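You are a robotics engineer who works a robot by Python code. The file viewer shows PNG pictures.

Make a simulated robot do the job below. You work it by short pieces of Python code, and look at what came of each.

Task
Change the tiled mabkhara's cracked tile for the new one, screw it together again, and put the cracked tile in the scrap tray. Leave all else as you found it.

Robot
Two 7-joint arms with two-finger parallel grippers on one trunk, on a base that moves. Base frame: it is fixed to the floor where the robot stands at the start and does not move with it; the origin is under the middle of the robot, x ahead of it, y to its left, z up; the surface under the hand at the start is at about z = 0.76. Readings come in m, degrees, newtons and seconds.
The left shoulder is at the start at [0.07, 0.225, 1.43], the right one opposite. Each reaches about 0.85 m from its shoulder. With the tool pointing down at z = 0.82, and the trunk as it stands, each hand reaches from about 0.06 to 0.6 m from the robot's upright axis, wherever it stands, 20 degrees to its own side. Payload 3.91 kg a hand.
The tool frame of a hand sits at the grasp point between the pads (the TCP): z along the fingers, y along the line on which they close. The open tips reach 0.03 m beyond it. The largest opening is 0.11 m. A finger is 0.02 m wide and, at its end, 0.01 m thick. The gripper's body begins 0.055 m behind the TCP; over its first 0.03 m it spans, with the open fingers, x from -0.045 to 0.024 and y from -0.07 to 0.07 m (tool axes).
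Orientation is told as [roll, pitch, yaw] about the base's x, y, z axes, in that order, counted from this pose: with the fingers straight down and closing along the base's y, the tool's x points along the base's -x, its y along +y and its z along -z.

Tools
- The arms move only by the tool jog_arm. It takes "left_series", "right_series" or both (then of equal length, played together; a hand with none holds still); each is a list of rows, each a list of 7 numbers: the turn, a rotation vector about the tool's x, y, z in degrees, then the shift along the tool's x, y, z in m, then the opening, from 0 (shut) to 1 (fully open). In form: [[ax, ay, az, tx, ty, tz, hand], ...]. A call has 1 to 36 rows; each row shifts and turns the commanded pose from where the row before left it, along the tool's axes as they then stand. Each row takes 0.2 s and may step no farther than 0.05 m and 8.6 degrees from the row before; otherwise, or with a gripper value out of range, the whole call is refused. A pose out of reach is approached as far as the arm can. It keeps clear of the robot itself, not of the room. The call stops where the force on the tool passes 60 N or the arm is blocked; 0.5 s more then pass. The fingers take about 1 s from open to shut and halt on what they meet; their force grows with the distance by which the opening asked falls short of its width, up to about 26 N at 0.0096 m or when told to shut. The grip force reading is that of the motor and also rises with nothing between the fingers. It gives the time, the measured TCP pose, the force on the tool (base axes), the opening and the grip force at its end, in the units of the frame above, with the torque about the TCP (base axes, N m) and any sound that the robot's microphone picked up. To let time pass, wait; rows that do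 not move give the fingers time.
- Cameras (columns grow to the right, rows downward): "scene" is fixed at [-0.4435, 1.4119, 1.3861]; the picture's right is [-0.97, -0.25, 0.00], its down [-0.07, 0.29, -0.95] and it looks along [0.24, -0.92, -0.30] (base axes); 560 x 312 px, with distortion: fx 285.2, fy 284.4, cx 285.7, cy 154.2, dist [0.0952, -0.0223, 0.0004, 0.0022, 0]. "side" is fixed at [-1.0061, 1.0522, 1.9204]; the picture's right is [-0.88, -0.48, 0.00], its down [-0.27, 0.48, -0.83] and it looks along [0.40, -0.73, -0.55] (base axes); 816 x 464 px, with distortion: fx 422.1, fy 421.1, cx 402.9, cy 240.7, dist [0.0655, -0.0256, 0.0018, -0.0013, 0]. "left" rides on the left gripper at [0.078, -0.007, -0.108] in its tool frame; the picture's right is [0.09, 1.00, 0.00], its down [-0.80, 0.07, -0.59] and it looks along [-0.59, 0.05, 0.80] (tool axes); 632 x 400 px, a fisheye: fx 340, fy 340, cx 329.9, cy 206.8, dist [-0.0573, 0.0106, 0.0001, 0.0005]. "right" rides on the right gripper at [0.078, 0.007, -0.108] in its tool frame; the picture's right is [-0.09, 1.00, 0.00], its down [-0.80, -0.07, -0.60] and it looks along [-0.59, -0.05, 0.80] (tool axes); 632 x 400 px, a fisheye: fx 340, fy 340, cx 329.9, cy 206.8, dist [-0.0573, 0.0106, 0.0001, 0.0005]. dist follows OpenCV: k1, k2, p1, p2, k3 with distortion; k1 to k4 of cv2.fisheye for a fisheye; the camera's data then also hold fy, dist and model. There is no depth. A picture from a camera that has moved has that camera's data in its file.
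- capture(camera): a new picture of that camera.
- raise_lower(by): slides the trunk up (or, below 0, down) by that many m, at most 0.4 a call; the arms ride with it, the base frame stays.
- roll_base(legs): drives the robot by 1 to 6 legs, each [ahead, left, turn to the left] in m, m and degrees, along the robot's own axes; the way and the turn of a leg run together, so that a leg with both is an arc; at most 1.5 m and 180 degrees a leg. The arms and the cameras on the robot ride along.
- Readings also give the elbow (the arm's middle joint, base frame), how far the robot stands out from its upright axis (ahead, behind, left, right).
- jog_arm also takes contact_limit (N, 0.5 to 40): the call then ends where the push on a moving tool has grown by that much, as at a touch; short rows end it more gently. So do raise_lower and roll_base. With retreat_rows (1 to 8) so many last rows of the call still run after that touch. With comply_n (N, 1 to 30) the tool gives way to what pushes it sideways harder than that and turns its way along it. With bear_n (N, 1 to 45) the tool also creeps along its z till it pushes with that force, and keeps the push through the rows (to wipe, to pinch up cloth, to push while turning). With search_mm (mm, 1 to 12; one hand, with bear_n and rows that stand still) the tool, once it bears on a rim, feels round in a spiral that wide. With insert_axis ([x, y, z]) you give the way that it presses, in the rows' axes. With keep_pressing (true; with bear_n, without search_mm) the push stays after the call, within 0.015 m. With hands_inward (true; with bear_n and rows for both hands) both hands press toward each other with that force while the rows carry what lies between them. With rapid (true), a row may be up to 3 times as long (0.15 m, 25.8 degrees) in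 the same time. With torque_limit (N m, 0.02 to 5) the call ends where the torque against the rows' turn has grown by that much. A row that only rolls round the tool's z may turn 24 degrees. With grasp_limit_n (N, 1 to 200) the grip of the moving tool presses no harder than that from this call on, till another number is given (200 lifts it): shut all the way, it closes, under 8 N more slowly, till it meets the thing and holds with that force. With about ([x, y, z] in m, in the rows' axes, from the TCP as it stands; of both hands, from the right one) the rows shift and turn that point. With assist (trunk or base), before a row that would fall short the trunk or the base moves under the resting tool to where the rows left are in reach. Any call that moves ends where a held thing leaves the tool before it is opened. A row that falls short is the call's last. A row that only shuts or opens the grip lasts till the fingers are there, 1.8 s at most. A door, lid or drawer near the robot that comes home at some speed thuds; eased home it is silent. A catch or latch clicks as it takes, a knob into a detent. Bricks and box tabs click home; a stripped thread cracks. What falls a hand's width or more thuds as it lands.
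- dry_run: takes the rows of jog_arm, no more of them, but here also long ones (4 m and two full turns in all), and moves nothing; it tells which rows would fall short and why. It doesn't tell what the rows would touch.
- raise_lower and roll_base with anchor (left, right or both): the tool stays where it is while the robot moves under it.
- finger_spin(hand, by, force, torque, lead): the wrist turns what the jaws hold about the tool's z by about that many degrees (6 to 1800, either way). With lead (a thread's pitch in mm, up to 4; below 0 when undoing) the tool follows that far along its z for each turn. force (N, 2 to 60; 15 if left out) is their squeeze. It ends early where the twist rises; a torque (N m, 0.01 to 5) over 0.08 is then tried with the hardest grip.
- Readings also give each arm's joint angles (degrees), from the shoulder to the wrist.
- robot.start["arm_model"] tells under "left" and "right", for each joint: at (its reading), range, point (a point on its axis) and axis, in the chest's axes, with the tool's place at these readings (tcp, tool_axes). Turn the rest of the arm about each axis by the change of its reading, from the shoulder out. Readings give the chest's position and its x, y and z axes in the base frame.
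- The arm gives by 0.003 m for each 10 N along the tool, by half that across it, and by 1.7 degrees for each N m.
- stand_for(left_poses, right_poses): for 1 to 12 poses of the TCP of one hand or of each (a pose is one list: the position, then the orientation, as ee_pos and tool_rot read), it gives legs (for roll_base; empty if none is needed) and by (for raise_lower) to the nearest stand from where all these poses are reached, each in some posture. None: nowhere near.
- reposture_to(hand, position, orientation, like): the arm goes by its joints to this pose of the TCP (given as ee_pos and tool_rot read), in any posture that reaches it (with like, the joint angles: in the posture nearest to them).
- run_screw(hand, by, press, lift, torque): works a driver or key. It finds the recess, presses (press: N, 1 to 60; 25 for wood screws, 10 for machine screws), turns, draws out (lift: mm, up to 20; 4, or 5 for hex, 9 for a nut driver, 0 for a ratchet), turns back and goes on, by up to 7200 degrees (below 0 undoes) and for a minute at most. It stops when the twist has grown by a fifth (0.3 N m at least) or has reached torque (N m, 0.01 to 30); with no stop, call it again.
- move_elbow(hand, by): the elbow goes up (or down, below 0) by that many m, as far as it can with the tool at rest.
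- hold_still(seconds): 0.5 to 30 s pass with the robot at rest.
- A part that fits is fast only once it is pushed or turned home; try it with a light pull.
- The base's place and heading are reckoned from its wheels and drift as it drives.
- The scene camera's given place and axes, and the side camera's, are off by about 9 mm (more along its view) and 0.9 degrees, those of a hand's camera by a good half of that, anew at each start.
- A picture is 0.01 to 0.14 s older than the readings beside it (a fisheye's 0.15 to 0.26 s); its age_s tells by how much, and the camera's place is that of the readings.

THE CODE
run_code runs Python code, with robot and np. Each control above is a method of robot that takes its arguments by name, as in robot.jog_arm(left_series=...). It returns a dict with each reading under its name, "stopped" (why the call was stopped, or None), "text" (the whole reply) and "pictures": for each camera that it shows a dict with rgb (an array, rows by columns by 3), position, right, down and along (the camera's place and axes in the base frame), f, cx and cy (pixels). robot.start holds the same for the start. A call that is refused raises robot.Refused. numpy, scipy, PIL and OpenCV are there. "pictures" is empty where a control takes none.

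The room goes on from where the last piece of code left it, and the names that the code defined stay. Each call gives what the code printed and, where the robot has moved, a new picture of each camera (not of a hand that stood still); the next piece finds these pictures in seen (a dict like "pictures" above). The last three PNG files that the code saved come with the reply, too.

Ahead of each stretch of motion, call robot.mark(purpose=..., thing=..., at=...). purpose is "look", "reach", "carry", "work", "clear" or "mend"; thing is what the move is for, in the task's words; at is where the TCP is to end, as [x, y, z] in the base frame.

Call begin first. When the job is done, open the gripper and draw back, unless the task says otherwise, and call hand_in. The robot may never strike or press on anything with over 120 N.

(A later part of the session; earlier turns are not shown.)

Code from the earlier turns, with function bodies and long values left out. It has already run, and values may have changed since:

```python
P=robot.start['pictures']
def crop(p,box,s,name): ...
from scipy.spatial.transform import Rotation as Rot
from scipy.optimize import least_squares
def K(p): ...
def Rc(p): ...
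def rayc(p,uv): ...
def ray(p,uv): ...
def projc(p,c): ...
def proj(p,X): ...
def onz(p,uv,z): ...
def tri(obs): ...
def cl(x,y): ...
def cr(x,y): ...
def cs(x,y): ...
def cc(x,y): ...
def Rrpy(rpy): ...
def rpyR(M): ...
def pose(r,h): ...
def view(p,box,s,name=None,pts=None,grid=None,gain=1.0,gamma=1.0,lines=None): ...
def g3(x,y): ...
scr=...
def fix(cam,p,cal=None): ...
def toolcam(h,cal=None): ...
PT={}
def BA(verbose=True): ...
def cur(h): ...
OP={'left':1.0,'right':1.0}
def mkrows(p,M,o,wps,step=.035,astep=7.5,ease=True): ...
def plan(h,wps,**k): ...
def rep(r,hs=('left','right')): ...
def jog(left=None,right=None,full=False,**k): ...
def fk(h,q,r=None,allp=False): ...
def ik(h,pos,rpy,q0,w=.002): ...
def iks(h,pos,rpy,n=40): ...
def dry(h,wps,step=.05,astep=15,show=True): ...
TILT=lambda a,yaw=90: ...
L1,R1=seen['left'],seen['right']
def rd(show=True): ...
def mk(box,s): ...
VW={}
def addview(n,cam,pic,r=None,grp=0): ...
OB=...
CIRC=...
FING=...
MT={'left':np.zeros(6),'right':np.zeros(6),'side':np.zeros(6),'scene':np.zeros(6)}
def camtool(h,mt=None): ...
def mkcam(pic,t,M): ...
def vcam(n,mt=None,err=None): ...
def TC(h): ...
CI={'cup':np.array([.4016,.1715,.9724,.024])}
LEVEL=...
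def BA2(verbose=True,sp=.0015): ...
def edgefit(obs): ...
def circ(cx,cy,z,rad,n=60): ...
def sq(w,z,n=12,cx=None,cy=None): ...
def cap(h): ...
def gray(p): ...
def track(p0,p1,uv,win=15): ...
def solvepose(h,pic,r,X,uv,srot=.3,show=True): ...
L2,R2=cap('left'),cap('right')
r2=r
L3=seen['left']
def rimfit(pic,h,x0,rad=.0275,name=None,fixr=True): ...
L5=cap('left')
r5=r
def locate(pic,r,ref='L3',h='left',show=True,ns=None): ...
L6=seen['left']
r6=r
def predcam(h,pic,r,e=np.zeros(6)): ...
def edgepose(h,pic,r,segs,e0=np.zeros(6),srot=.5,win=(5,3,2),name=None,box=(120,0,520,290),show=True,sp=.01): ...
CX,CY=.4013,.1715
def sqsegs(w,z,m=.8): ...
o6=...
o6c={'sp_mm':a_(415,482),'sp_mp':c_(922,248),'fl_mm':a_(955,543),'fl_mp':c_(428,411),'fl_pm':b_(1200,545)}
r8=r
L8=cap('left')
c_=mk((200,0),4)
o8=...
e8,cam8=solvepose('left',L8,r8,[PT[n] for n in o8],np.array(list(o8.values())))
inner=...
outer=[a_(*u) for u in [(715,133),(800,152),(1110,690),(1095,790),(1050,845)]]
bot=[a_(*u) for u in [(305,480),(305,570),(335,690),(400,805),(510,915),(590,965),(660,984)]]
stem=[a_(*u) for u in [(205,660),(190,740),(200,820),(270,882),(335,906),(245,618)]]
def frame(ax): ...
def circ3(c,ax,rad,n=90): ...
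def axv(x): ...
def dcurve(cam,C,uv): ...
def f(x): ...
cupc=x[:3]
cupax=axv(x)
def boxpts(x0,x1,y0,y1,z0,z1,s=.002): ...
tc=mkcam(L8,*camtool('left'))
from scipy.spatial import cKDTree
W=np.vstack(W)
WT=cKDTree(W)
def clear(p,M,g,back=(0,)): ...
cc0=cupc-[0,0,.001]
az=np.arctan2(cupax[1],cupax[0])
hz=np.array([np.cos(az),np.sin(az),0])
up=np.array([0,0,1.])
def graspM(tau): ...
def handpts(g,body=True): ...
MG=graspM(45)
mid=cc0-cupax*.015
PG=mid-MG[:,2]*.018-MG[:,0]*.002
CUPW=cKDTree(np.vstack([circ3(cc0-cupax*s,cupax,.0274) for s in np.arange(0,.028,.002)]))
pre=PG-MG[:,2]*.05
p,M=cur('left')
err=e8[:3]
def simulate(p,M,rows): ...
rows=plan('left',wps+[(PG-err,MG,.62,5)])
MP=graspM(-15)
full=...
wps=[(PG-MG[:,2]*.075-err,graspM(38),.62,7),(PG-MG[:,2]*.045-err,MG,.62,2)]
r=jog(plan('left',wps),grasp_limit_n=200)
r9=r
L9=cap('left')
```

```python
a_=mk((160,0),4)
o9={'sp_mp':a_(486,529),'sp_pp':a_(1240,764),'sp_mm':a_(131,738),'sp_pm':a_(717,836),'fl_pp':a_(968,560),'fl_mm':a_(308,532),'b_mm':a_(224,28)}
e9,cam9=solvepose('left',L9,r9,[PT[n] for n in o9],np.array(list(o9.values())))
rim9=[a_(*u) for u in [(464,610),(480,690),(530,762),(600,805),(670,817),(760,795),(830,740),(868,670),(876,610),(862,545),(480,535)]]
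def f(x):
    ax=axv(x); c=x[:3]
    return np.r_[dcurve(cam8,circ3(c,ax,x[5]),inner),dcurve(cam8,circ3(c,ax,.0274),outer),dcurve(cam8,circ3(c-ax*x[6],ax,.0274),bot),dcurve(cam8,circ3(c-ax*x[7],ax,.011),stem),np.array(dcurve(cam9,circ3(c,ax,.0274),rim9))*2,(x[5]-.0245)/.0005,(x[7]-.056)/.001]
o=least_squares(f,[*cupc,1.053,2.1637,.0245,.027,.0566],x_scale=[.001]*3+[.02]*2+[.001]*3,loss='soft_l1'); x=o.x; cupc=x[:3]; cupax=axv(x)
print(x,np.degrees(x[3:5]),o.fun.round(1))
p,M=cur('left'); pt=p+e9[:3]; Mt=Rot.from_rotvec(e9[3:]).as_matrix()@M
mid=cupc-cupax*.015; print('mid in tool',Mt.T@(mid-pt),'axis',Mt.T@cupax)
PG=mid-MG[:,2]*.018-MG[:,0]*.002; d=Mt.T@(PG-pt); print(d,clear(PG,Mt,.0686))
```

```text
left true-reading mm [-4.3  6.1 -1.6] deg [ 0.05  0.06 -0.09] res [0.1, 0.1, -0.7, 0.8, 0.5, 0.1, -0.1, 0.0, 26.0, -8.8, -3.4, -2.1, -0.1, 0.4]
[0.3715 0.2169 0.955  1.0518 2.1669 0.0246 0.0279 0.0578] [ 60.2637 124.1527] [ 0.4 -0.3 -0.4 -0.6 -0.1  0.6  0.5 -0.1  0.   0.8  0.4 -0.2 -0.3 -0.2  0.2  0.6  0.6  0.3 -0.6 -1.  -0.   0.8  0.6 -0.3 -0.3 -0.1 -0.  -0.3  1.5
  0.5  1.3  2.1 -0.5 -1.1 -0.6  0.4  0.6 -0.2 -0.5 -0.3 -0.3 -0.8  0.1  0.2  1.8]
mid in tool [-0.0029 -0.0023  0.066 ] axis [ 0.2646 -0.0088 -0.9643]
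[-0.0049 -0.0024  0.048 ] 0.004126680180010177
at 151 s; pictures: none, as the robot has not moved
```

```python
def addobs(v,o):
    for n,uv in o.items(): OB.setdefault(n,{})[v]=tuple(uv)
addview('L6','left',L6,r6,1); addobs('L6',{**o6,**o6c})
addview('L8','left',L8,r8,1); addobs('L8',o8)
o9.pop('fl_pp'); o9.pop('fl_mm'); addview('L9','left',L9,r9,1); addobs('L9',o9)
ns=[n for n in OB if 'L1' in OB[n] and n not in('tab','b_mm')]; addview('L2','left',L2,r2,1); addobs('L2',dict(zip(ns,track(L1,L2,[OB[n]['L1'] for n in ns]))))
ns=[n for n in OB if 'L3' in OB[n] and n!='fl_pp']; addview('L5','left',L5,r5,1); addobs('L5',dict(zip(ns,track(L3,L5,[OB[n]['L3'] for n in ns],19))))
addobs('L9',{'tab':(143.2,68.5)})
FING.append(('left',.0686,[a_(398,632),a_(402,768),a_(982,674),a_(958,800)]))
FG=np.array([.0092,.03,0.,0.]); GO=np.zeros(3)
def BA2(verbose=True,sp=.001):
    global FG,GO
    names=list(OB); cams=list(MT); hv=[v for v in VW if VW[v]['pose'] is not None]; cs_=list(CIRC)
    x0=np.concatenate([MT[c] for c in cams]+[[.025,.0436,-.0642,.025,.0239,-.0643],FG,GO]+[VW[v]['err'] for v in hv]+[CI[c] for c in cs_]+[PT[n] if n in PT else tri([(vcam(v),uv) for v,uv in OB[n].items()])[0] for n in names])
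    def un(x):
        mt={c:x[6*i:6*i+6] for i,c in enumerate(cams)}; k=37
        er={v:x[k+6*i:k+6*i+6] for i,v in enumerate(hv)}; k+=6*len(hv)
        ci={c:x[k+4*i:k+4*i+4] for i,c in enumerate(cs_)}; k+=4*len(cs_)
        return mt,x[24:30],x[30:34],x[34:37],er,ci,{n:x[k+3*i:k+3+3*i] for i,n in enumerate(names)}
    def f(x,show=False):
        mt,s,fg,go,er,ci,pts=un(x); r=[]
        for c in cams:
            k=1 if c in('left','right') else 1.8
            r+=list(mt[c][:3]/(.004*k))+list(mt[c][3:]/(np.radians(.4)*k))
        r+=[(fg[0]-.01)/.001,(fg[1]-.03)/.002,fg[2]/.003,fg[3]/.001,go[0]/.005,go[1]/.005,go[2]/.005]
        for v in hv:
            g=np.array([go[0],go[1],0,0,0,go[2]])*VW[v]['grp']
            r+=list((er[v]-g)/np.r_[sp,sp,sp,np.radians([.15,.15,.15])])
        for h in('left','right'):
            tc=mkcam(P[h],*camtool(h,mt))
            e2=proj(tc,[s[:3]*[1,-1,1],s[3:]*[1,-1,1],s[3:],s[:3]])-scr[h]; r+=list(e2.ravel()/.5)
            for hh,g,uv in FING:
                if hh!=h: continue
                T=[(a*fg[0]+fg[3],b*(g+fg[2])/2,fg[1]) for b in(-1,1) for a in (1,-1)]; pr=proj(tc,T)
                e=[pr[i]-uv[i] for i in range(4) if uv[i] is not None]; r+=list(np.ravel(e)/.7)
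                if show: print(h,g,np.round(e,1).tolist())
        FV={v:vcam(v,mt,er.get(v)) for v in VW}
        es={n:{} for n in names}
        for v in VW:
            ns=[n for n in names if v in OB[n]]
            if not ns: continue
            e=proj(FV[v],[pts[n] for n in ns])-[OB[n][v] for n in ns]; r+=list(e.ravel()/.6)
            if show:
                for n,ee in zip(ns,e):
                    if abs(ee).max()>1: es[n][v]=ee.round(1).tolist()
        if show:
            for n in names: print(n,pts[n].round(4),es[n])
        for c in cs_:
            for v,uvs in CIRC[c].items():
                o=FV[v]['position']; D=RAYS[c,v]@Rc(FV[v]).T; X=o+D*((ci[c][2]-o[2])/D[:,2])[:,None]
                e=np.hypot(*(X[:,:2]-ci[c][:2]).T)-ci[c][3]; r+=list(e/.0004)
        for g in LEVEL:
            z=np.array([pts[n][2] for n in g]); r+=list((z-z.mean())/.0005)
        return np.array(r)
    RAYS={(c,v):np.array([rayc(VW[v]['pic'],uv) for uv in CIRC[c][v]]) for c in cs_ for v in CIRC[c]}
    o=least_squares(f,x0,loss='soft_l1',f_scale=2,x_scale=.001,max_nfev=30)
    mt,s,FG,GO,er,ci,pts=un(o.x); MT.update(mt); PT.update(pts); CI.update(ci)
    for v in hv: VW[v]['err']=er[v]
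    if verbose:
        f(o.x,True); print(s,FG,GO,ci,o.cost)
        for c in cams: print(c,(mt[c][:3]*1000).round(1),np.degrees(mt[c][3:]).round(2))
        for v in hv: print(v,(er[v][:3]*1000).round(1),np.degrees(er[v][3:]).round(2))
import copy; BK=copy.deepcopy((MT,PT,CI)); BA2(); print(camtool('left')[0],camtool('right')[0])
```

```text
left 0.1103 [[0.1, 0.1], [0.2, 0.1], [-0.4, -0.2], [0.2, 0.6]]
left 0.079 [[-0.2, 0.1], [-0.2, 1.1], [0.4, 0.1], [-0.0, 1.3]]
left 0.073 [[-0.0, 0.4], [-0.2, -0.5], [-0.6, -0.6], [-0.4, 0.3]]
left 0.0686 [[-0.0, -0.2], [0.2, -1.3], [1.1, -0.5], [-0.2, -0.4]]
right 0.11 [[-0.2, -0.1], [0.1, -0.1], [-0.4, 0.2], [-0.4, -0.9]]
right 0.0331 [[0.1, 0.4], [0.3, 0.4]]
sp_pm [0.4715 0.1009 0.9652] {}
sp_pp [0.4711 0.2434 0.9652] {}
sp_mm [0.3288 0.1011 0.9654] {'S': [-0.8, 1.4]}
fl_mm [0.3494 0.1217 0.9234] {}
fl_mp [0.349  0.2231 0.9236] {}
fl_pp [0.4508 0.2234 0.9235] {}
fl_pm [0.4508 0.1214 0.9236] {}
tile_m [ 0.5267 -0.0792  0.868 ] {}
tile_p [ 0.5276 -0.0057  0.8676] {}
tile_bp [ 0.5265 -0.0053  0.7957] {}
tile_bm [ 0.5263 -0.08    0.7955] {}
st_scr [ 0.5308 -0.1047  0.7658] {}
st_a [ 0.5055 -0.0918  0.7938] {}
st_tab [ 0.5188 -0.1146  0.7626] {}
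scr_p [0.3997 0.2687 0.7658] {}
tab_pp [0.4115 0.2785 0.7626] {}
tab_mp [0.3894 0.2783 0.7626] {}
b_mp [0.3153 0.2564 0.7822] {}
b_mm [0.3164 0.0863 0.7822] {}
b_pp [0.4852 0.2567 0.7821] {}
tab [ 0.2633 -0.1265  0.7608] {}
tabfar [ 0.8623 -0.1248  0.7608] {}
sp_mp [0.3288 0.2432 0.9653] {}
[ 0.0248  0.0451 -0.067   0.0248  0.0248 -0.0669] [0.0094 0.0276 0.0017 0.0003] [-0.0006  0.0001 -0.0005] {'cup': array([0.4001, 0.1721, 0.9792, 0.0274])} 57.0304906615623
left [-0.6 -5.2 -8.3] [-0.13 -0.11  0.46]
right [-0.5  3.  -3.6] [ 0.04 -0.3  -0.11]
side [-0.8  3.3 -0.8] [0.1  0.29 0.41]
scene [-0.2  2.8  1.5] [-0.5  -0.06 -0.11]
L0 [-0.  -0.6 -0. ] [ 0.03  0.01 -0.05]
R0 [-0.6  0.4 -0. ] [ 0.03 -0.01  0.01]
L1 [ 0.5  0.2 -1. ] [-0.08 -0.1   0.13]
R1 [ 0.1 -0.1 -0.4] [ 0.   -0.06 -0.04]
L3 [ 0.5 -0.   0.3] [-0.01 -0.03  0.07]
L6 [-1.   0.3  0.1] [-0.03 -0.04 -0.01]
L8 [ 0.1 -0.4  0.7] [ 0.07  0.13 -0.15]
L9 [-1.8  1.2  0.7] [ 0.05 -0.   -0.09]
L2 [-1.3 -0.6 -0.3] [-0.03  0.01  0.01]
L5 [ 0.2  0.3 -0.1] [ 0.    0.12 -0.02]
[ 0.0865 -0.0084 -0.1116] [ 0.0773  0.0064 -0.1127]
at 151 s; pictures: none, as the robot has not moved
```

```python
CX,CY=.4000,.1723; ZF=.9235
W=W+[CX-.4013,CY-.1715,ZF-.918]; WT=cKDTree(W)
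cam8,cam9=vcam('L8'),vcam('L9')
o=least_squares(f,[*(cupc+[0,0,.005]),1.053,2.1637,.0245,.027,.0566],x_scale=[.001]*3+[.02]*2+[.001]*3,loss='soft_l1'); x=o.x; cupc=x[:3]; cupax=axv(x)
print(x,np.degrees(x[3:5]),o.fun.round(1), circ3(cupc-cupax*x[6],cupax,.0274)[:,2].min())
e9=VW['L9']['err']; p,M=cur('left'); pt=p+e9[:3]; Mt=Rot.from_rotvec(e9[3:]).as_matrix()@M
mid=cupc-cupax*.015; print('mid in tool',Mt.T@(mid-pt),'axis',Mt.T@cupax)
PG=mid-MG[:,2]*.016-MG[:,0]*.0025; d=Mt.T@(PG-pt); print(PG,d,clear(PG,Mt,.0686))
```

```text
[0.3702 0.2176 0.9596 1.0561 2.1656 0.0245 0.0275 0.0573] [ 60.5098 124.081 ] [ 0.4 -0.4 -0.5 -0.8 -0.2  0.5  0.4 -0.2  0.1  0.9  0.6 -0.  -0.2 -0.1  0.1  0.6  0.7  0.4 -0.7 -1.  -0.   0.8  0.6 -0.3 -0.3 -0.1 -0.2 -0.4  1.6
  0.6  1.4  1.9 -1.4 -1.5 -0.7  0.4  0.7 -0.3 -1.  -1.2 -1.6 -2.5 -1.2 -0.   1.3] 0.9221794313251434
mid in tool [ 0.0002 -0.0025  0.0597] axis [ 0.268  -0.0072 -0.9634]
[0.3722 0.2147 0.9653] [-0.0023 -0.0026  0.0437] 0.0037716091237674984
at 151 s; pictures: none, as the robot has not moved
```

```python
robot.mark(purpose='mend',thing="mabkhara's cup",at=list(PG))
r=jog([[0,0,0,d[0],d[1],.018,.62],[0,0,0,0,0,d[2]-.018,.62]],contact_limit=5)
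if r['stopped'] is None:
    r=jog([[0,0,0,0,0,0,0]])
    r10=r; L10=cap('left'); view(L10,(160,0,520,300),4,'a.png',grid=20,gamma=.8)
```

```text
t 153.3 stopped None
left [0.3705, 0.2133, 0.9652] [-0.2, -45.0, -56.1] F [0.0, 0.4, 0.1] T [0.0, 0.01, 0.01] gap 0.0686 0.1 q [60.7, 50.6, -120.9, 112.6, 6.3, -21.5, 60.4]
t 154.6 stopped None
left [0.3708, 0.2132, 0.964] [0.2, -44.9, -56.3] F [0.5, 0.2, -0.5] T [0.03, 0.01, -0.01] gap 0.0532 26.0 q [60.5, 50.5, -120.9, 112.5, 6.6, -21.7, 60.0]
at 155 s; pictures: scene, left, side, a.png
```

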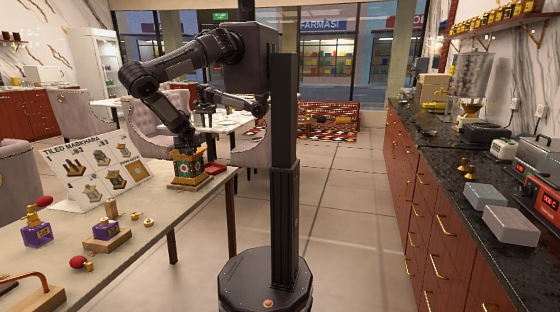

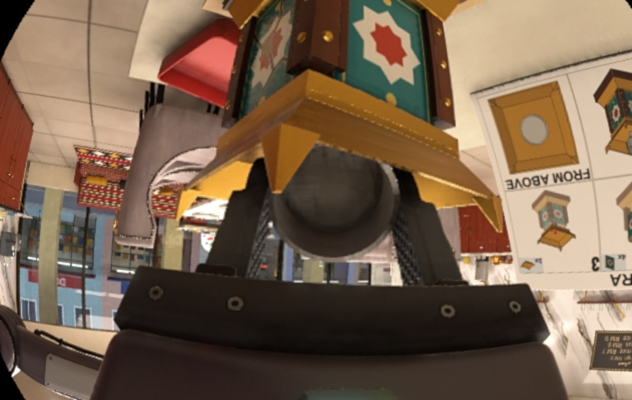

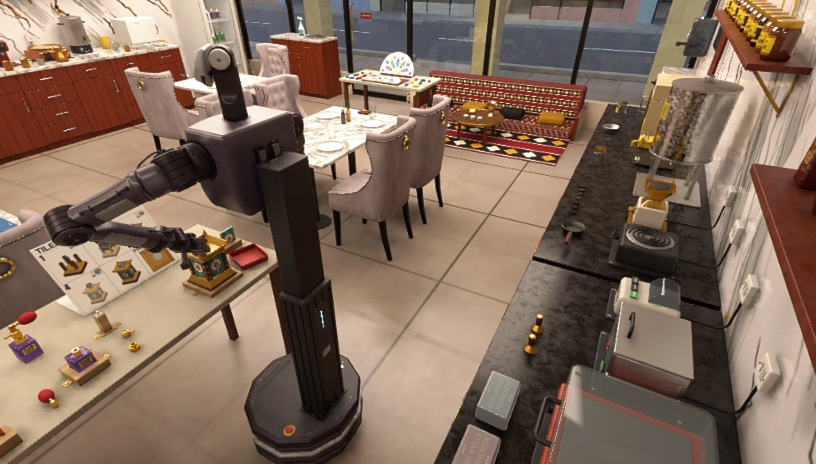

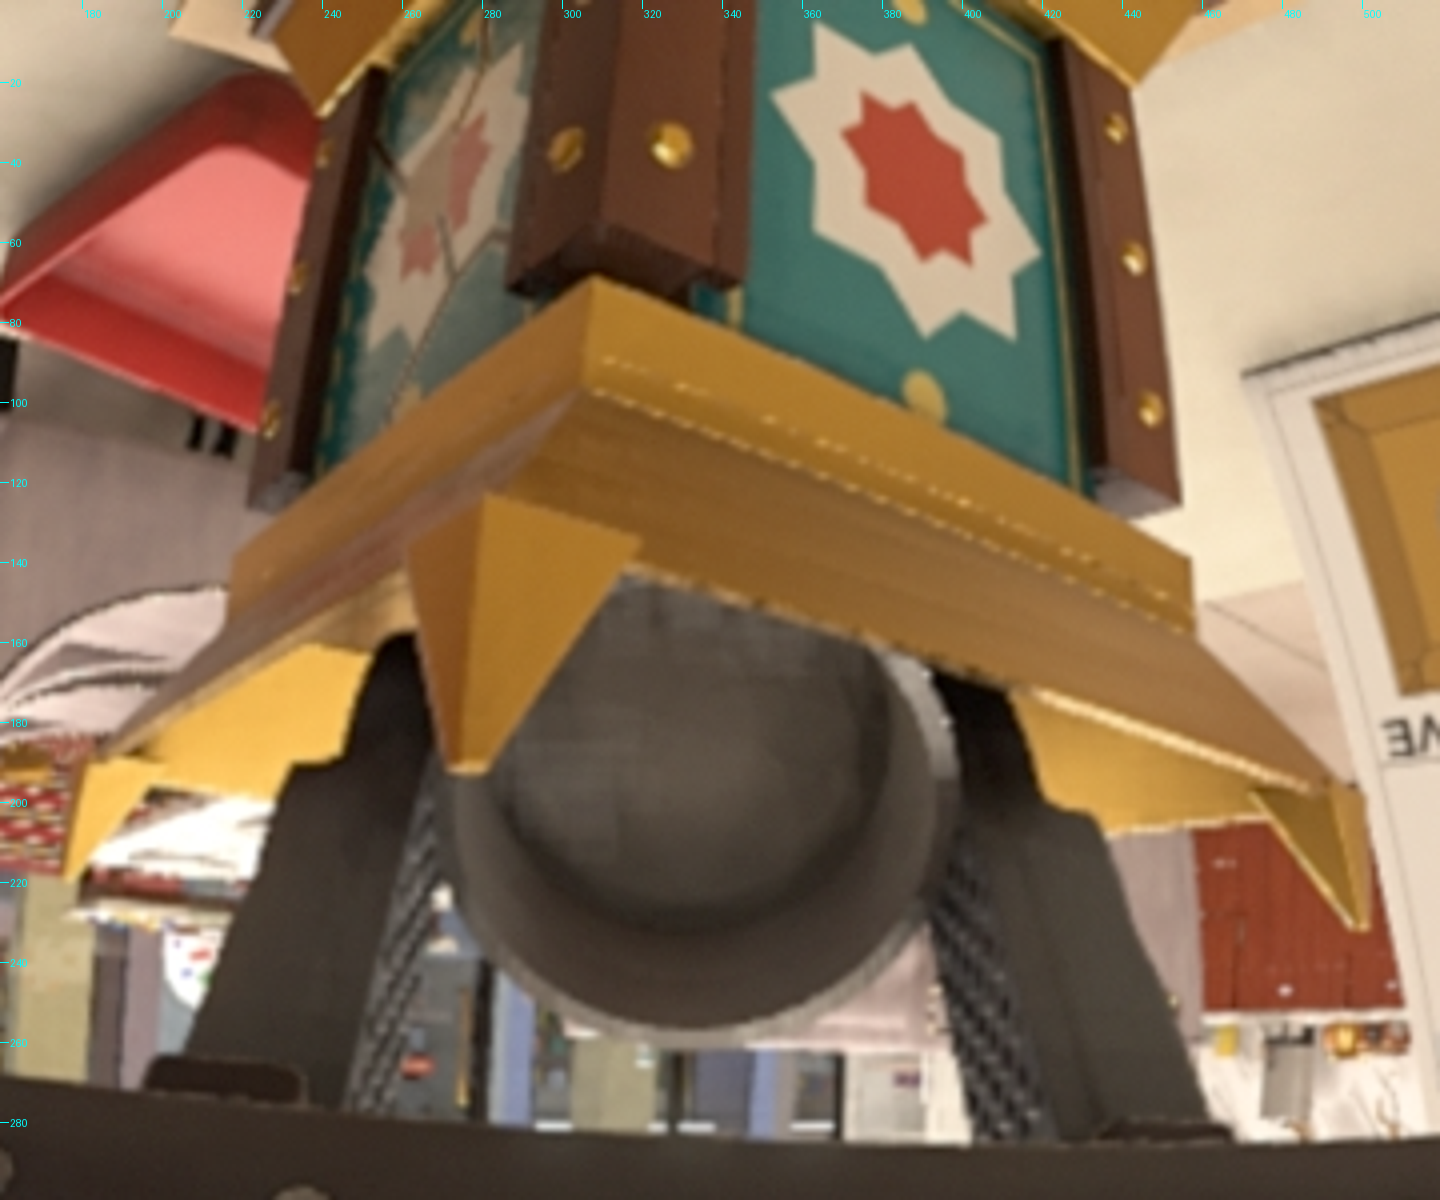

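```python
p,M=cur('left'); MP=graspM(-15.5)
wps=[(p+cupax*.004+[0,0,.005],None,0,1),(p+cupax*.006+[0,0,.025],None,0,1),(p+[0,.02,.06],graspM(40),0,2),((.41,.33,1.0),graspM(15),0,4),((.45,.37,.90),graspM(-10),0,4),((.45,.37,.84),MP,0,3)]
rows=plan('left',wps); print(robot.dry_run(left_series=rows)['text'])
robot.mark(purpose='carry',thing="mabkhara's cup",at=[.45,.37,.818])
r=jog(rows); r11=r
L11=cap('left'); view(L11,(220,100,440,300),6,'a.png',grid=20,gamma=.8)
view(cap('scene'),(110,150,190,225),12,'b.png')
view(cap('side'),(165,215,260,300),10,'c.png')
```

```text
every row is in reach
t 158.1 stopped None
left [0.4521, 0.3722, 0.8379] [-0.5, 15.1, -56.4] F [-0.4, -0.5, -1.0] T [0.03, -0.01, 0.04] gap 0.0532 26.6 q [65.2, 15.3, -121.8, 54.1, -60.2, -2.0, 79.9]
at 158 s; pictures: scene, left, side, a.png, b.png, c.png
```

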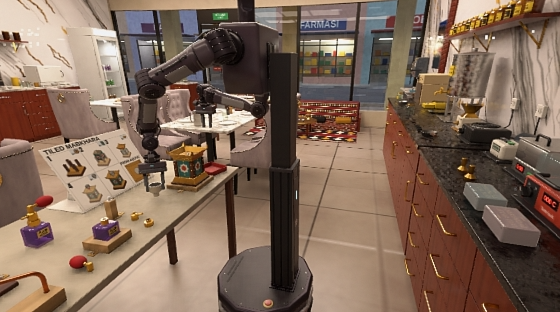

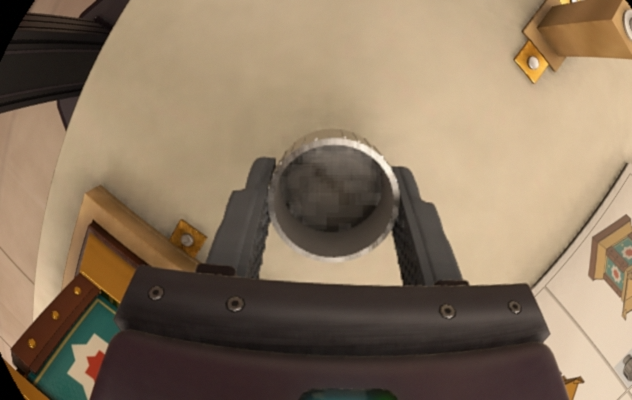

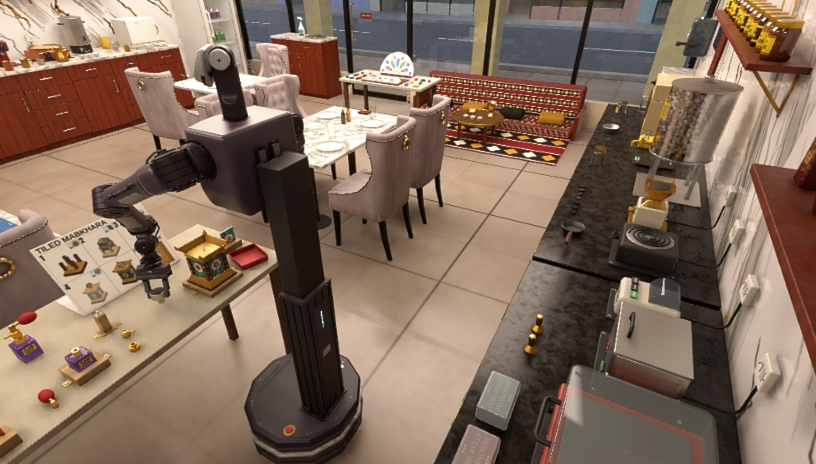

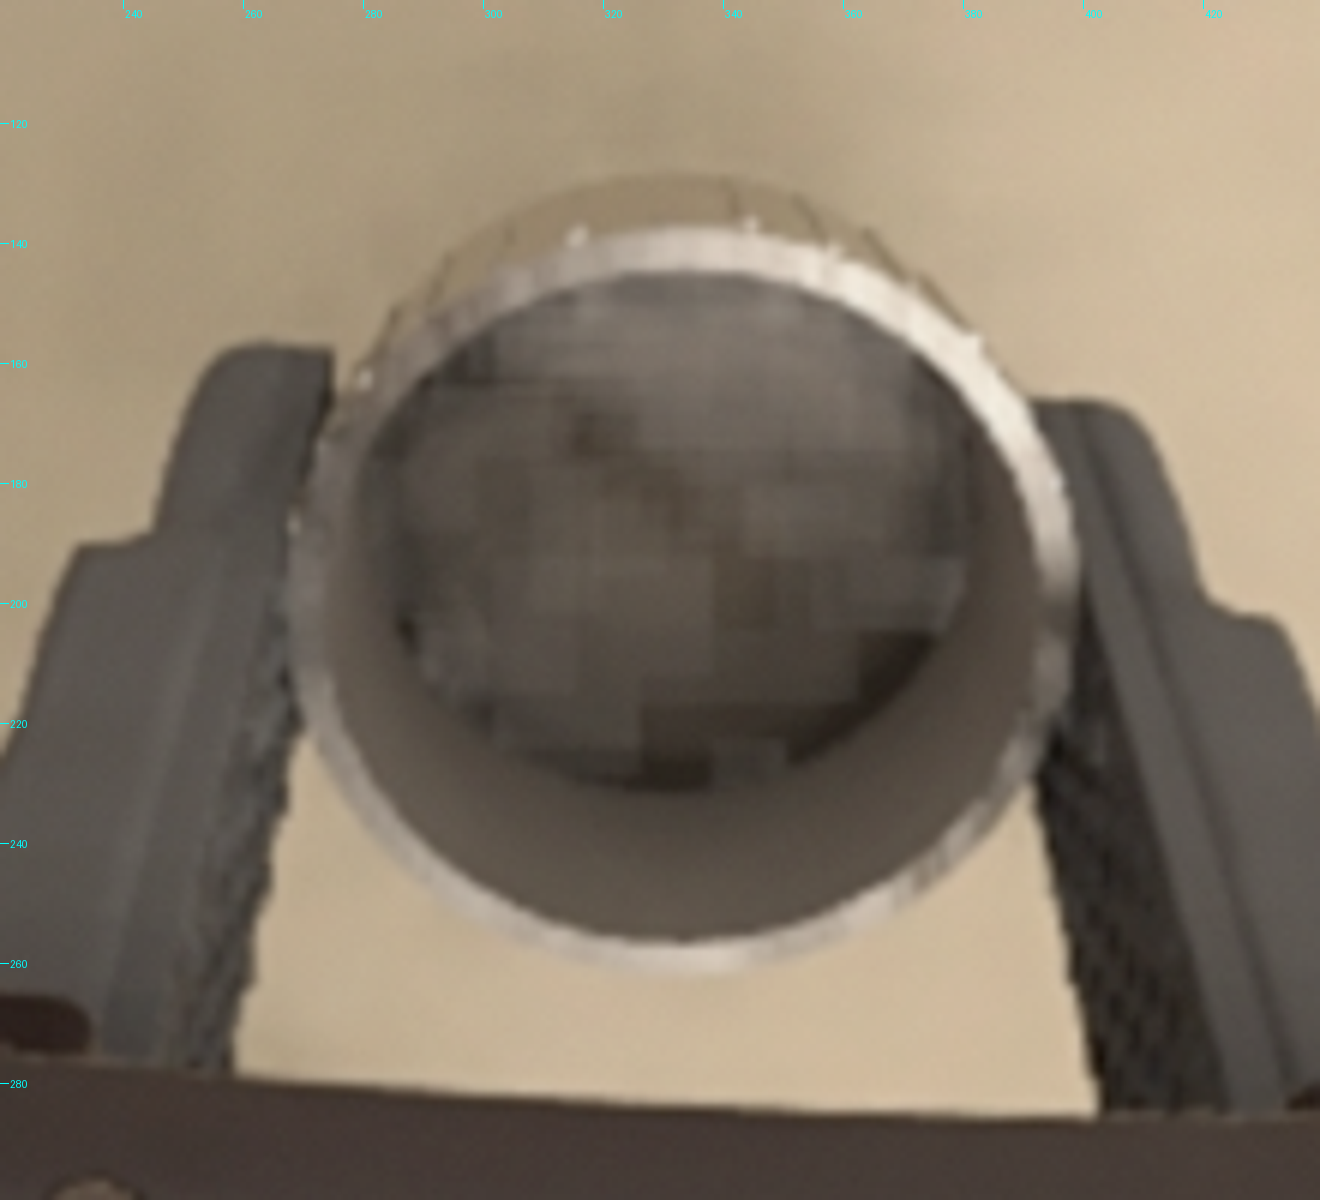

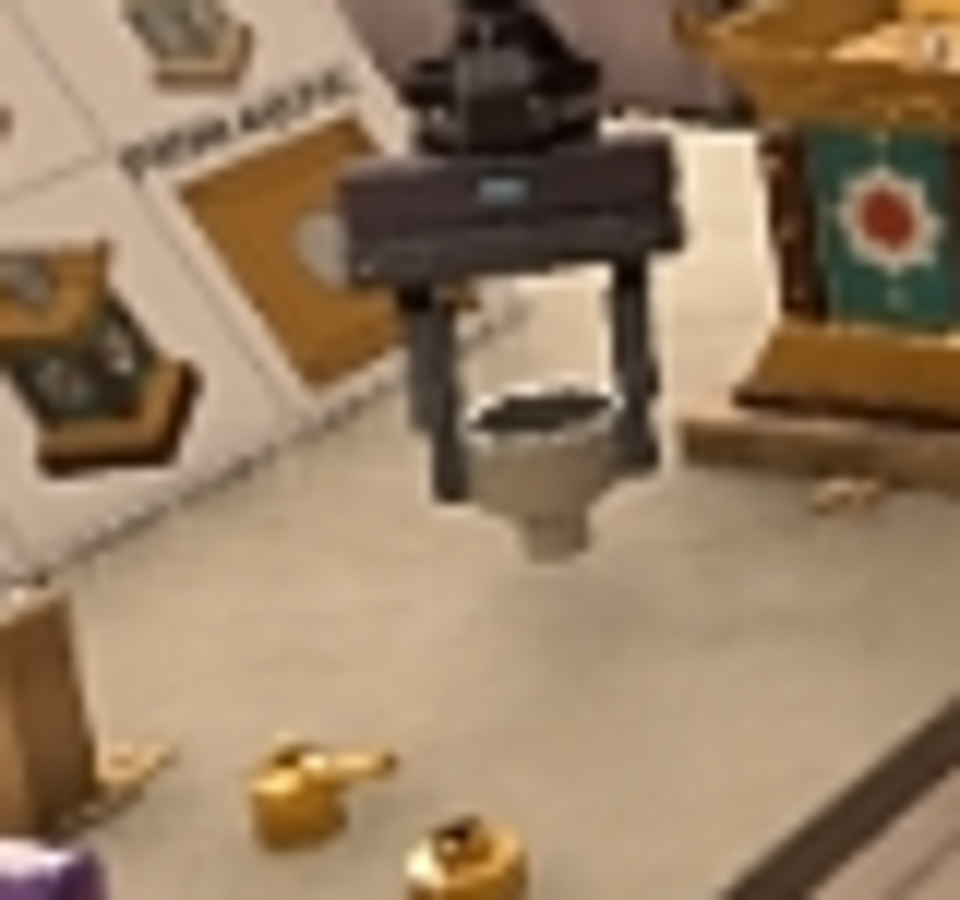

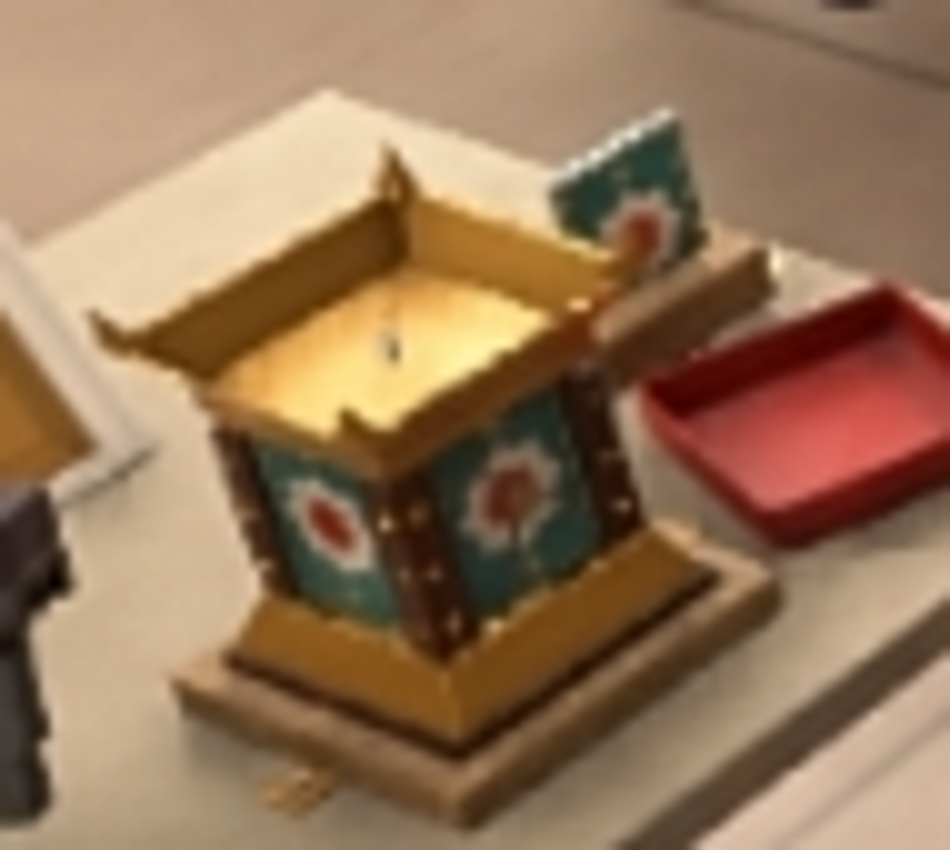

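```python
a_=mk((220,100),6)
inn=[a_(*u) for u in [(680,270),(560,288),(460,345),(890,340),(985,430),(1030,530),(1035,640),(990,770),(900,872),(790,925),(670,941),(540,918),(420,835),(345,720)]]
out=[a_(*u) for u in [(680,227),(790,240),(1078,570),(690,976),(560,962),(440,900),(350,805),(900,912),(1000,815)]]
bt=[a_(*u) for u in [(670,172),(580,185),(760,185)]]
c11=predcam('left',L11,r11)
def f11(x):
    ax=np.array([x[3],x[4],1.]); ax/=np.linalg.norm(ax); c=x[:3]
    def C(c,rad):
        u=np.cross(ax,[0,1,0]);u/=np.linalg.norm(u);v=np.cross(ax,u);a=np.linspace(0,2*np.pi,120);return c+rad*(np.outer(np.cos(a),u)+np.outer(np.sin(a),v))
    return np.r_[dcurve(c11,C(c,.0245),inn),dcurve(c11,C(c,.0274),out),dcurve(c11,C(c-ax*.0275,.0274),bt)]
p,M=cur('left')
o=least_squares(f11,[*p,0,0],x_scale=[.001]*3+[.02]*2); print(o.x,np.degrees(o.x[3:]),o.fun.round(1), M.T@(o.x[:3]-p))
```

```text
[ 0.4493  0.3763  0.8387 -0.0167  0.0086] [-0.9556  0.4903] [ 0.1  0.5 -0.1 -0.9  0.   0.4  0.1 -0.   0.4  0.  -0.1  0.4 -0.2 -0.  -0.   0.1  0.3  0.   0.5 -0.1 -0.6 -0.  -0.7  0.2  0.2 -0.3] [ 0.005  -0.0001  0.0006]
at 158 s; pictures: none, as the robot has not moved
```

```python
robot.mark(purpose='carry',thing="mabkhara's cup",at=[.452,.372,.817])
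p,M=cur('left')
rows=plan('left',[(p+[0,0,-.016],None,0,2),(p+[0,0,-.026],None,0,7)])
r=jog(rows,contact_limit=2.5); r12=r
```

```text
t 160.8 stopped stopped in row 9 (left hand): the force on the tool changed by as much as was asked; the commanded pose now lies on the row's line, as far along as the tool got
left [0.4509, 0.3704, 0.8141] [-0.6, 15.1, -56.4] F [0.1, -0.9, 0.1] T [-0.03, 0.06, 0.03] gap 0.0532 26.0 q [61.7, 11.9, -122.5, 46.6, -58.3, -0.3, 77.5]
at 161 s; pictures: scene, left, side
```

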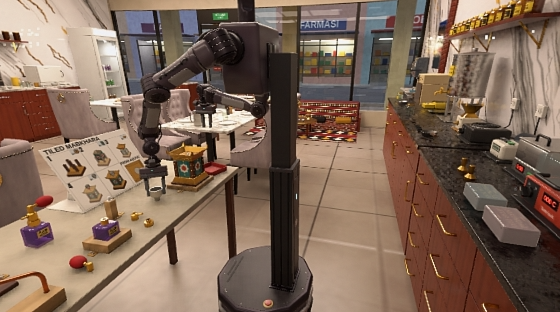

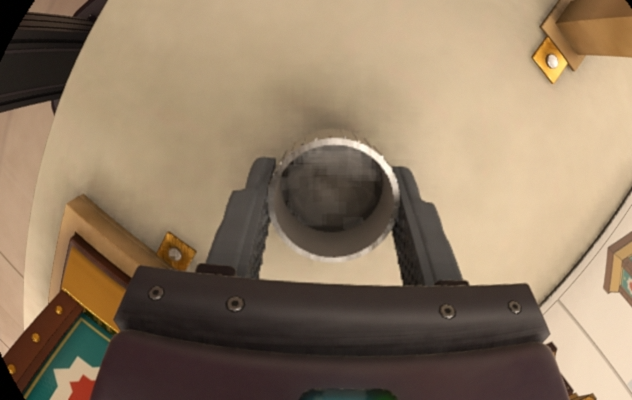

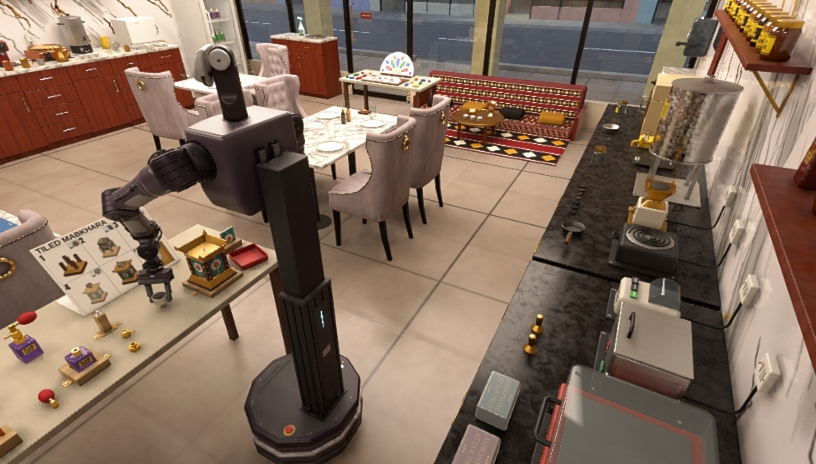

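```python
robot.mark(purpose='clear',thing="mabkhara's cup",at=[.451,.370,.814])
r=jog([[0,0,0,0,0,0,.53],[0,0,0,0,0,0,.68]]); r13=r
L13=cap('left'); view(L13,(220,100,440,300),4,'a.png',grid=20,gamma=.8)
MC=Rrpy((-36.9,0,0)); PC=np.array([CX,CY+.0727,.9504])
p,M=cur('left')
wps=[(p-M[:,2]*.02+[0,0,.035],None,.68,2),((.43,.345,.96),(-15,5,-28),.45,5),(PC-MC[:,2]*.065,MC,.22,5),(PC-MC[:,2]*.036,MC,.22,1)]
rows=plan('left',wps+[(PC,MC,.22,1),(PC+[0,0,.04],MC,0,1),((.40,.42,1.0),MC,0,4)]); print(max(np.linalg.norm(r_[:3]) for r_ in rows),robot.dry_run(left_series=rows)['text'])
```

```text
t 162.3 stopped None
left [0.4505, 0.3707, 0.8152] [-0.1, 15.2, -56.1] F [0.4, 0.5, 0.9] T [0.01, 0.04, 0.01] gap 0.075 0.1 q [61.7, 12.0, -122.4, 47.1, -58.4, -1.0, 78.1]
7.298567164637363 every row is in reach
at 162 s; pictures: scene, left, side, a.png
```

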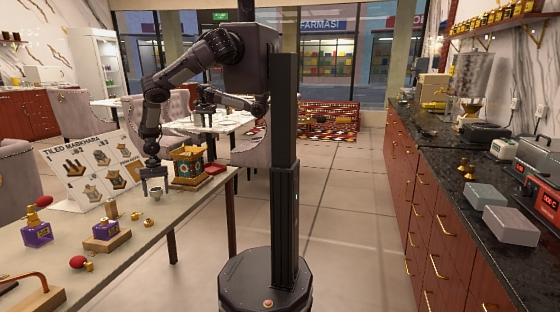

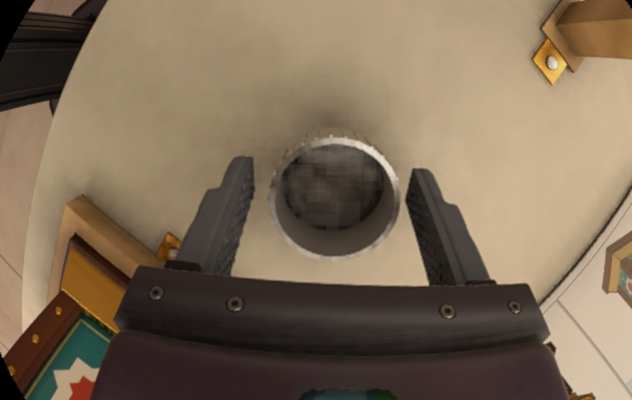

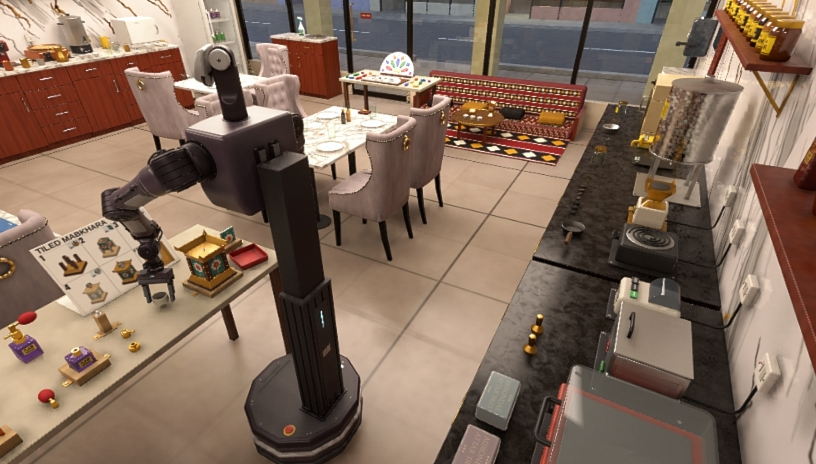

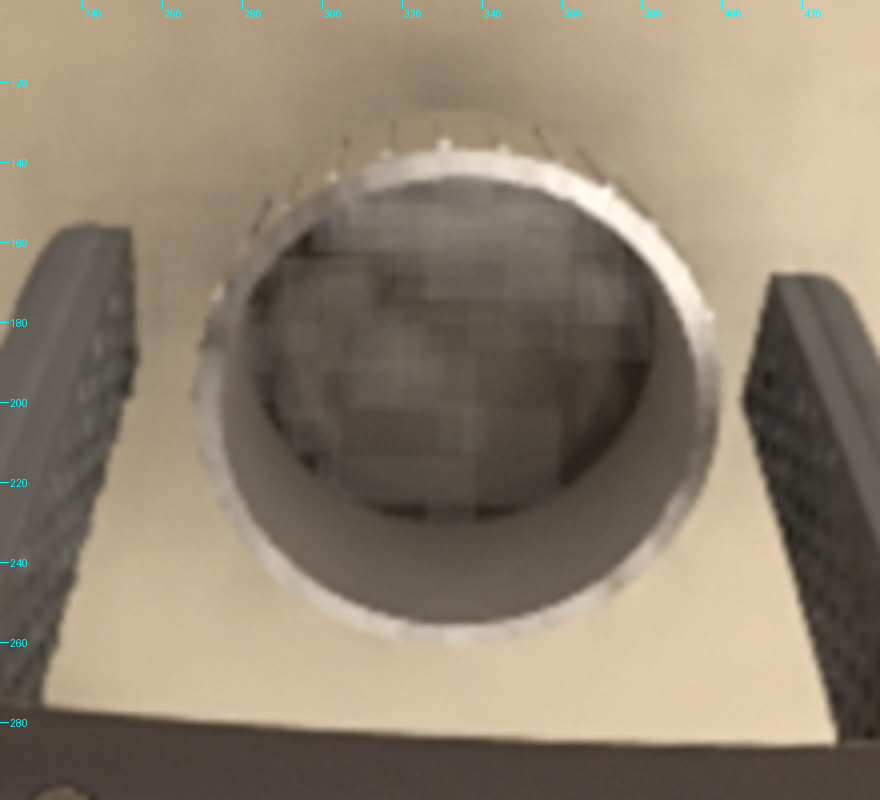

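```python
rows=plan('left',wps); p,M=cur('left')
print([round(WT.query(p_+handpts(g)@M_.T)[0].min()*1000) for p_,M_,g in simulate(p,M,rows)])
robot.mark(purpose='reach',thing="mabkhara's top",at=list(PC))
r=jog(rows); r14=r; L14=cap('left')
view(L14,(60,0,420,300),4,'a.png',grid=20,gamma=.8)
```

```text
[43, 27, 26, 28, 42, 53, 61, 48, 39, 35, 37, 39, 14]
t 165.5 stopped None
left [0.3989, 0.2666, 0.9808] [-37.0, 0.4, 0.3] F [0.0, 0.0, 0.6] T [0.0, 0.02, -0.02] gap 0.0242 0.1 q [56.6, 54.9, -92.9, 102.5, -39.2, 4.3, 127.9]
at 166 s; pictures: scene, left, side, a.png
```

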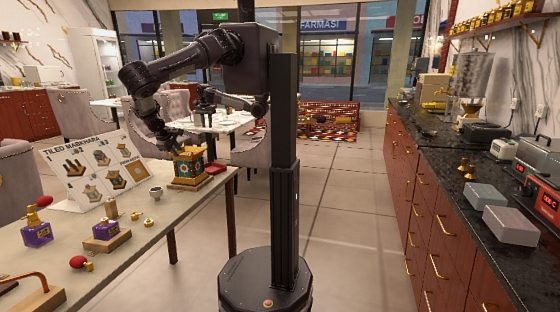

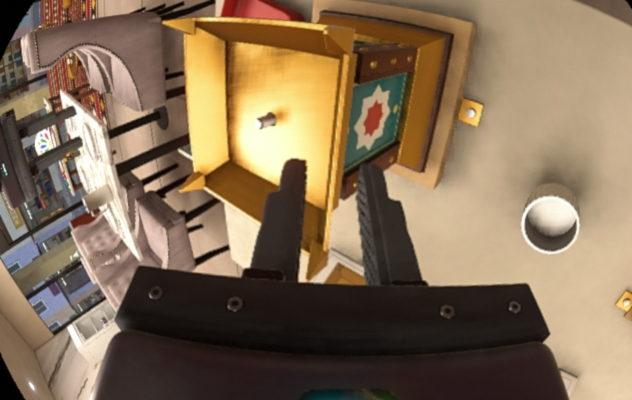

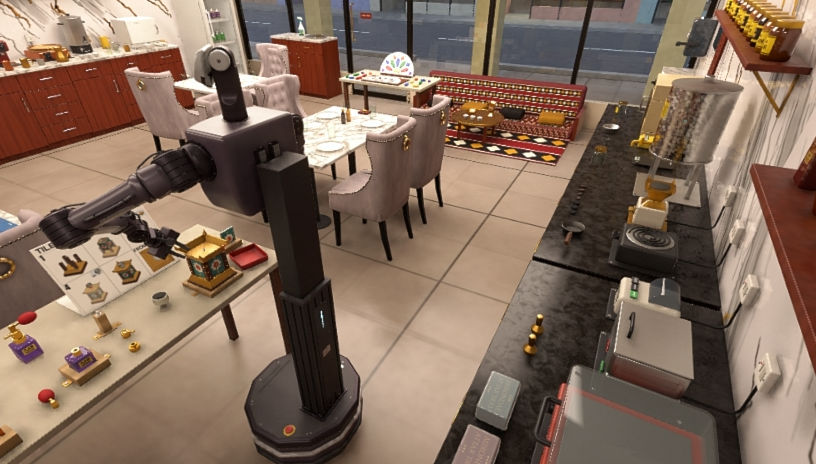

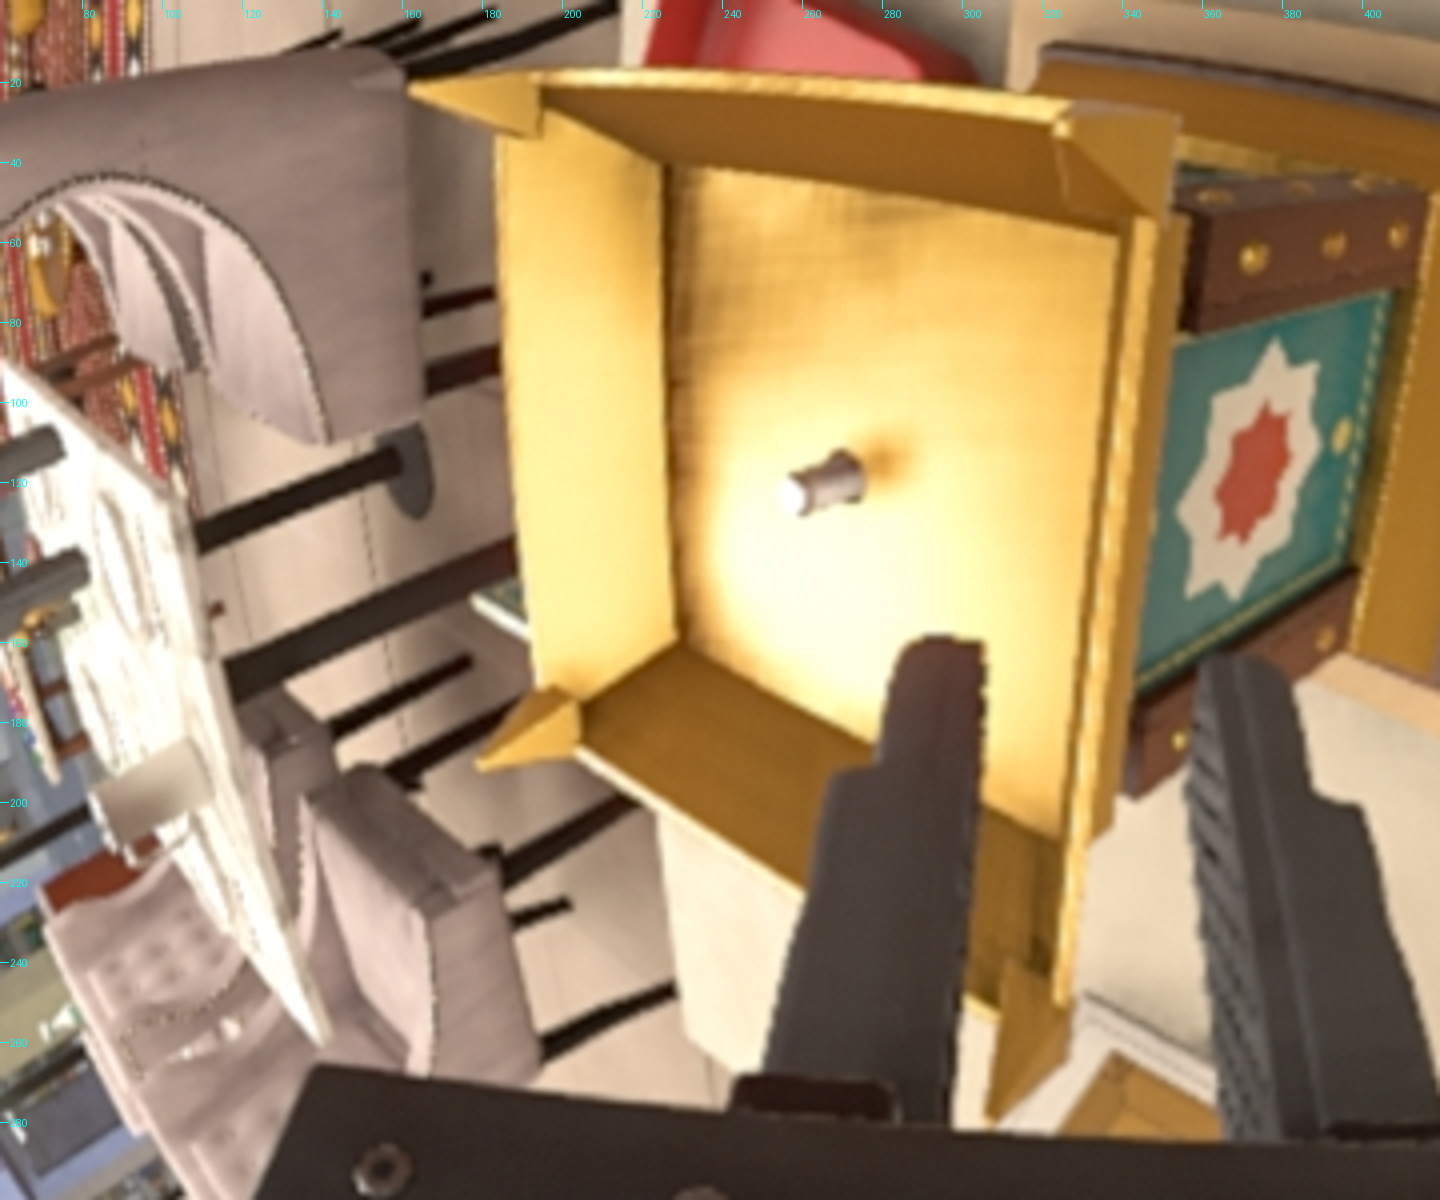

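```python
a_=mk((60,0),4)
o14={'sp_mm':a_(408,90),'sp_pm':a_(477,767),'sp_mp':a_(1062,127),'sp_pp':a_(992,1119),'fl_mm':a_(666,163),'fl_pm':a_(679,640),'fl_mp':a_(1119,236),'fl_pp':a_(1061,843),'tile_m':a_(474,597)}
view(L14,(330,0,500,210),6,'a.png',grid=20,gamma=.8)
e14,c14=solvepose('left',L14,r14,[PT[n] for n in o14],np.array(list(o14.values())))
view(L14,(160,0,400,300),4,'b.png',lines=[proj(c14,l) for l in (sq(.051,ZF),sq(.0689,ZF+.0238),sq(.072,ZF+.024),sq(.055,ZF),sq(.055,ZF-.012),circ(CX,CY,ZF,.005),circ(CX,CY,ZF+.012,.004))])
p,M=cur('left'); pt=p+e14[:3]; Mt=Rot.from_rotvec(e14[3:]).as_matrix()@M
print(Mt.T@(PC-pt),np.degrees(Rot.from_matrix(Mt.T@MC).as_rotvec()))
```

```text
left true-reading mm [ 0.6 -0.7 -0. ] deg [ 0.14 -0.03 -0.26] res [0.6, -0.1, 1.1, 0.0, 0.0, -0.2, -0.2, 0.5, -0.6, 0.2, -0.4, 0.3, -0.1, 0.2, 0.2, -0.4, -0.1, -0.8]
[-0.0007  0.0015  0.0368] [ 0.0439 -0.2758  0.2528]
at 166 s; pictures: a.png, b.png
```

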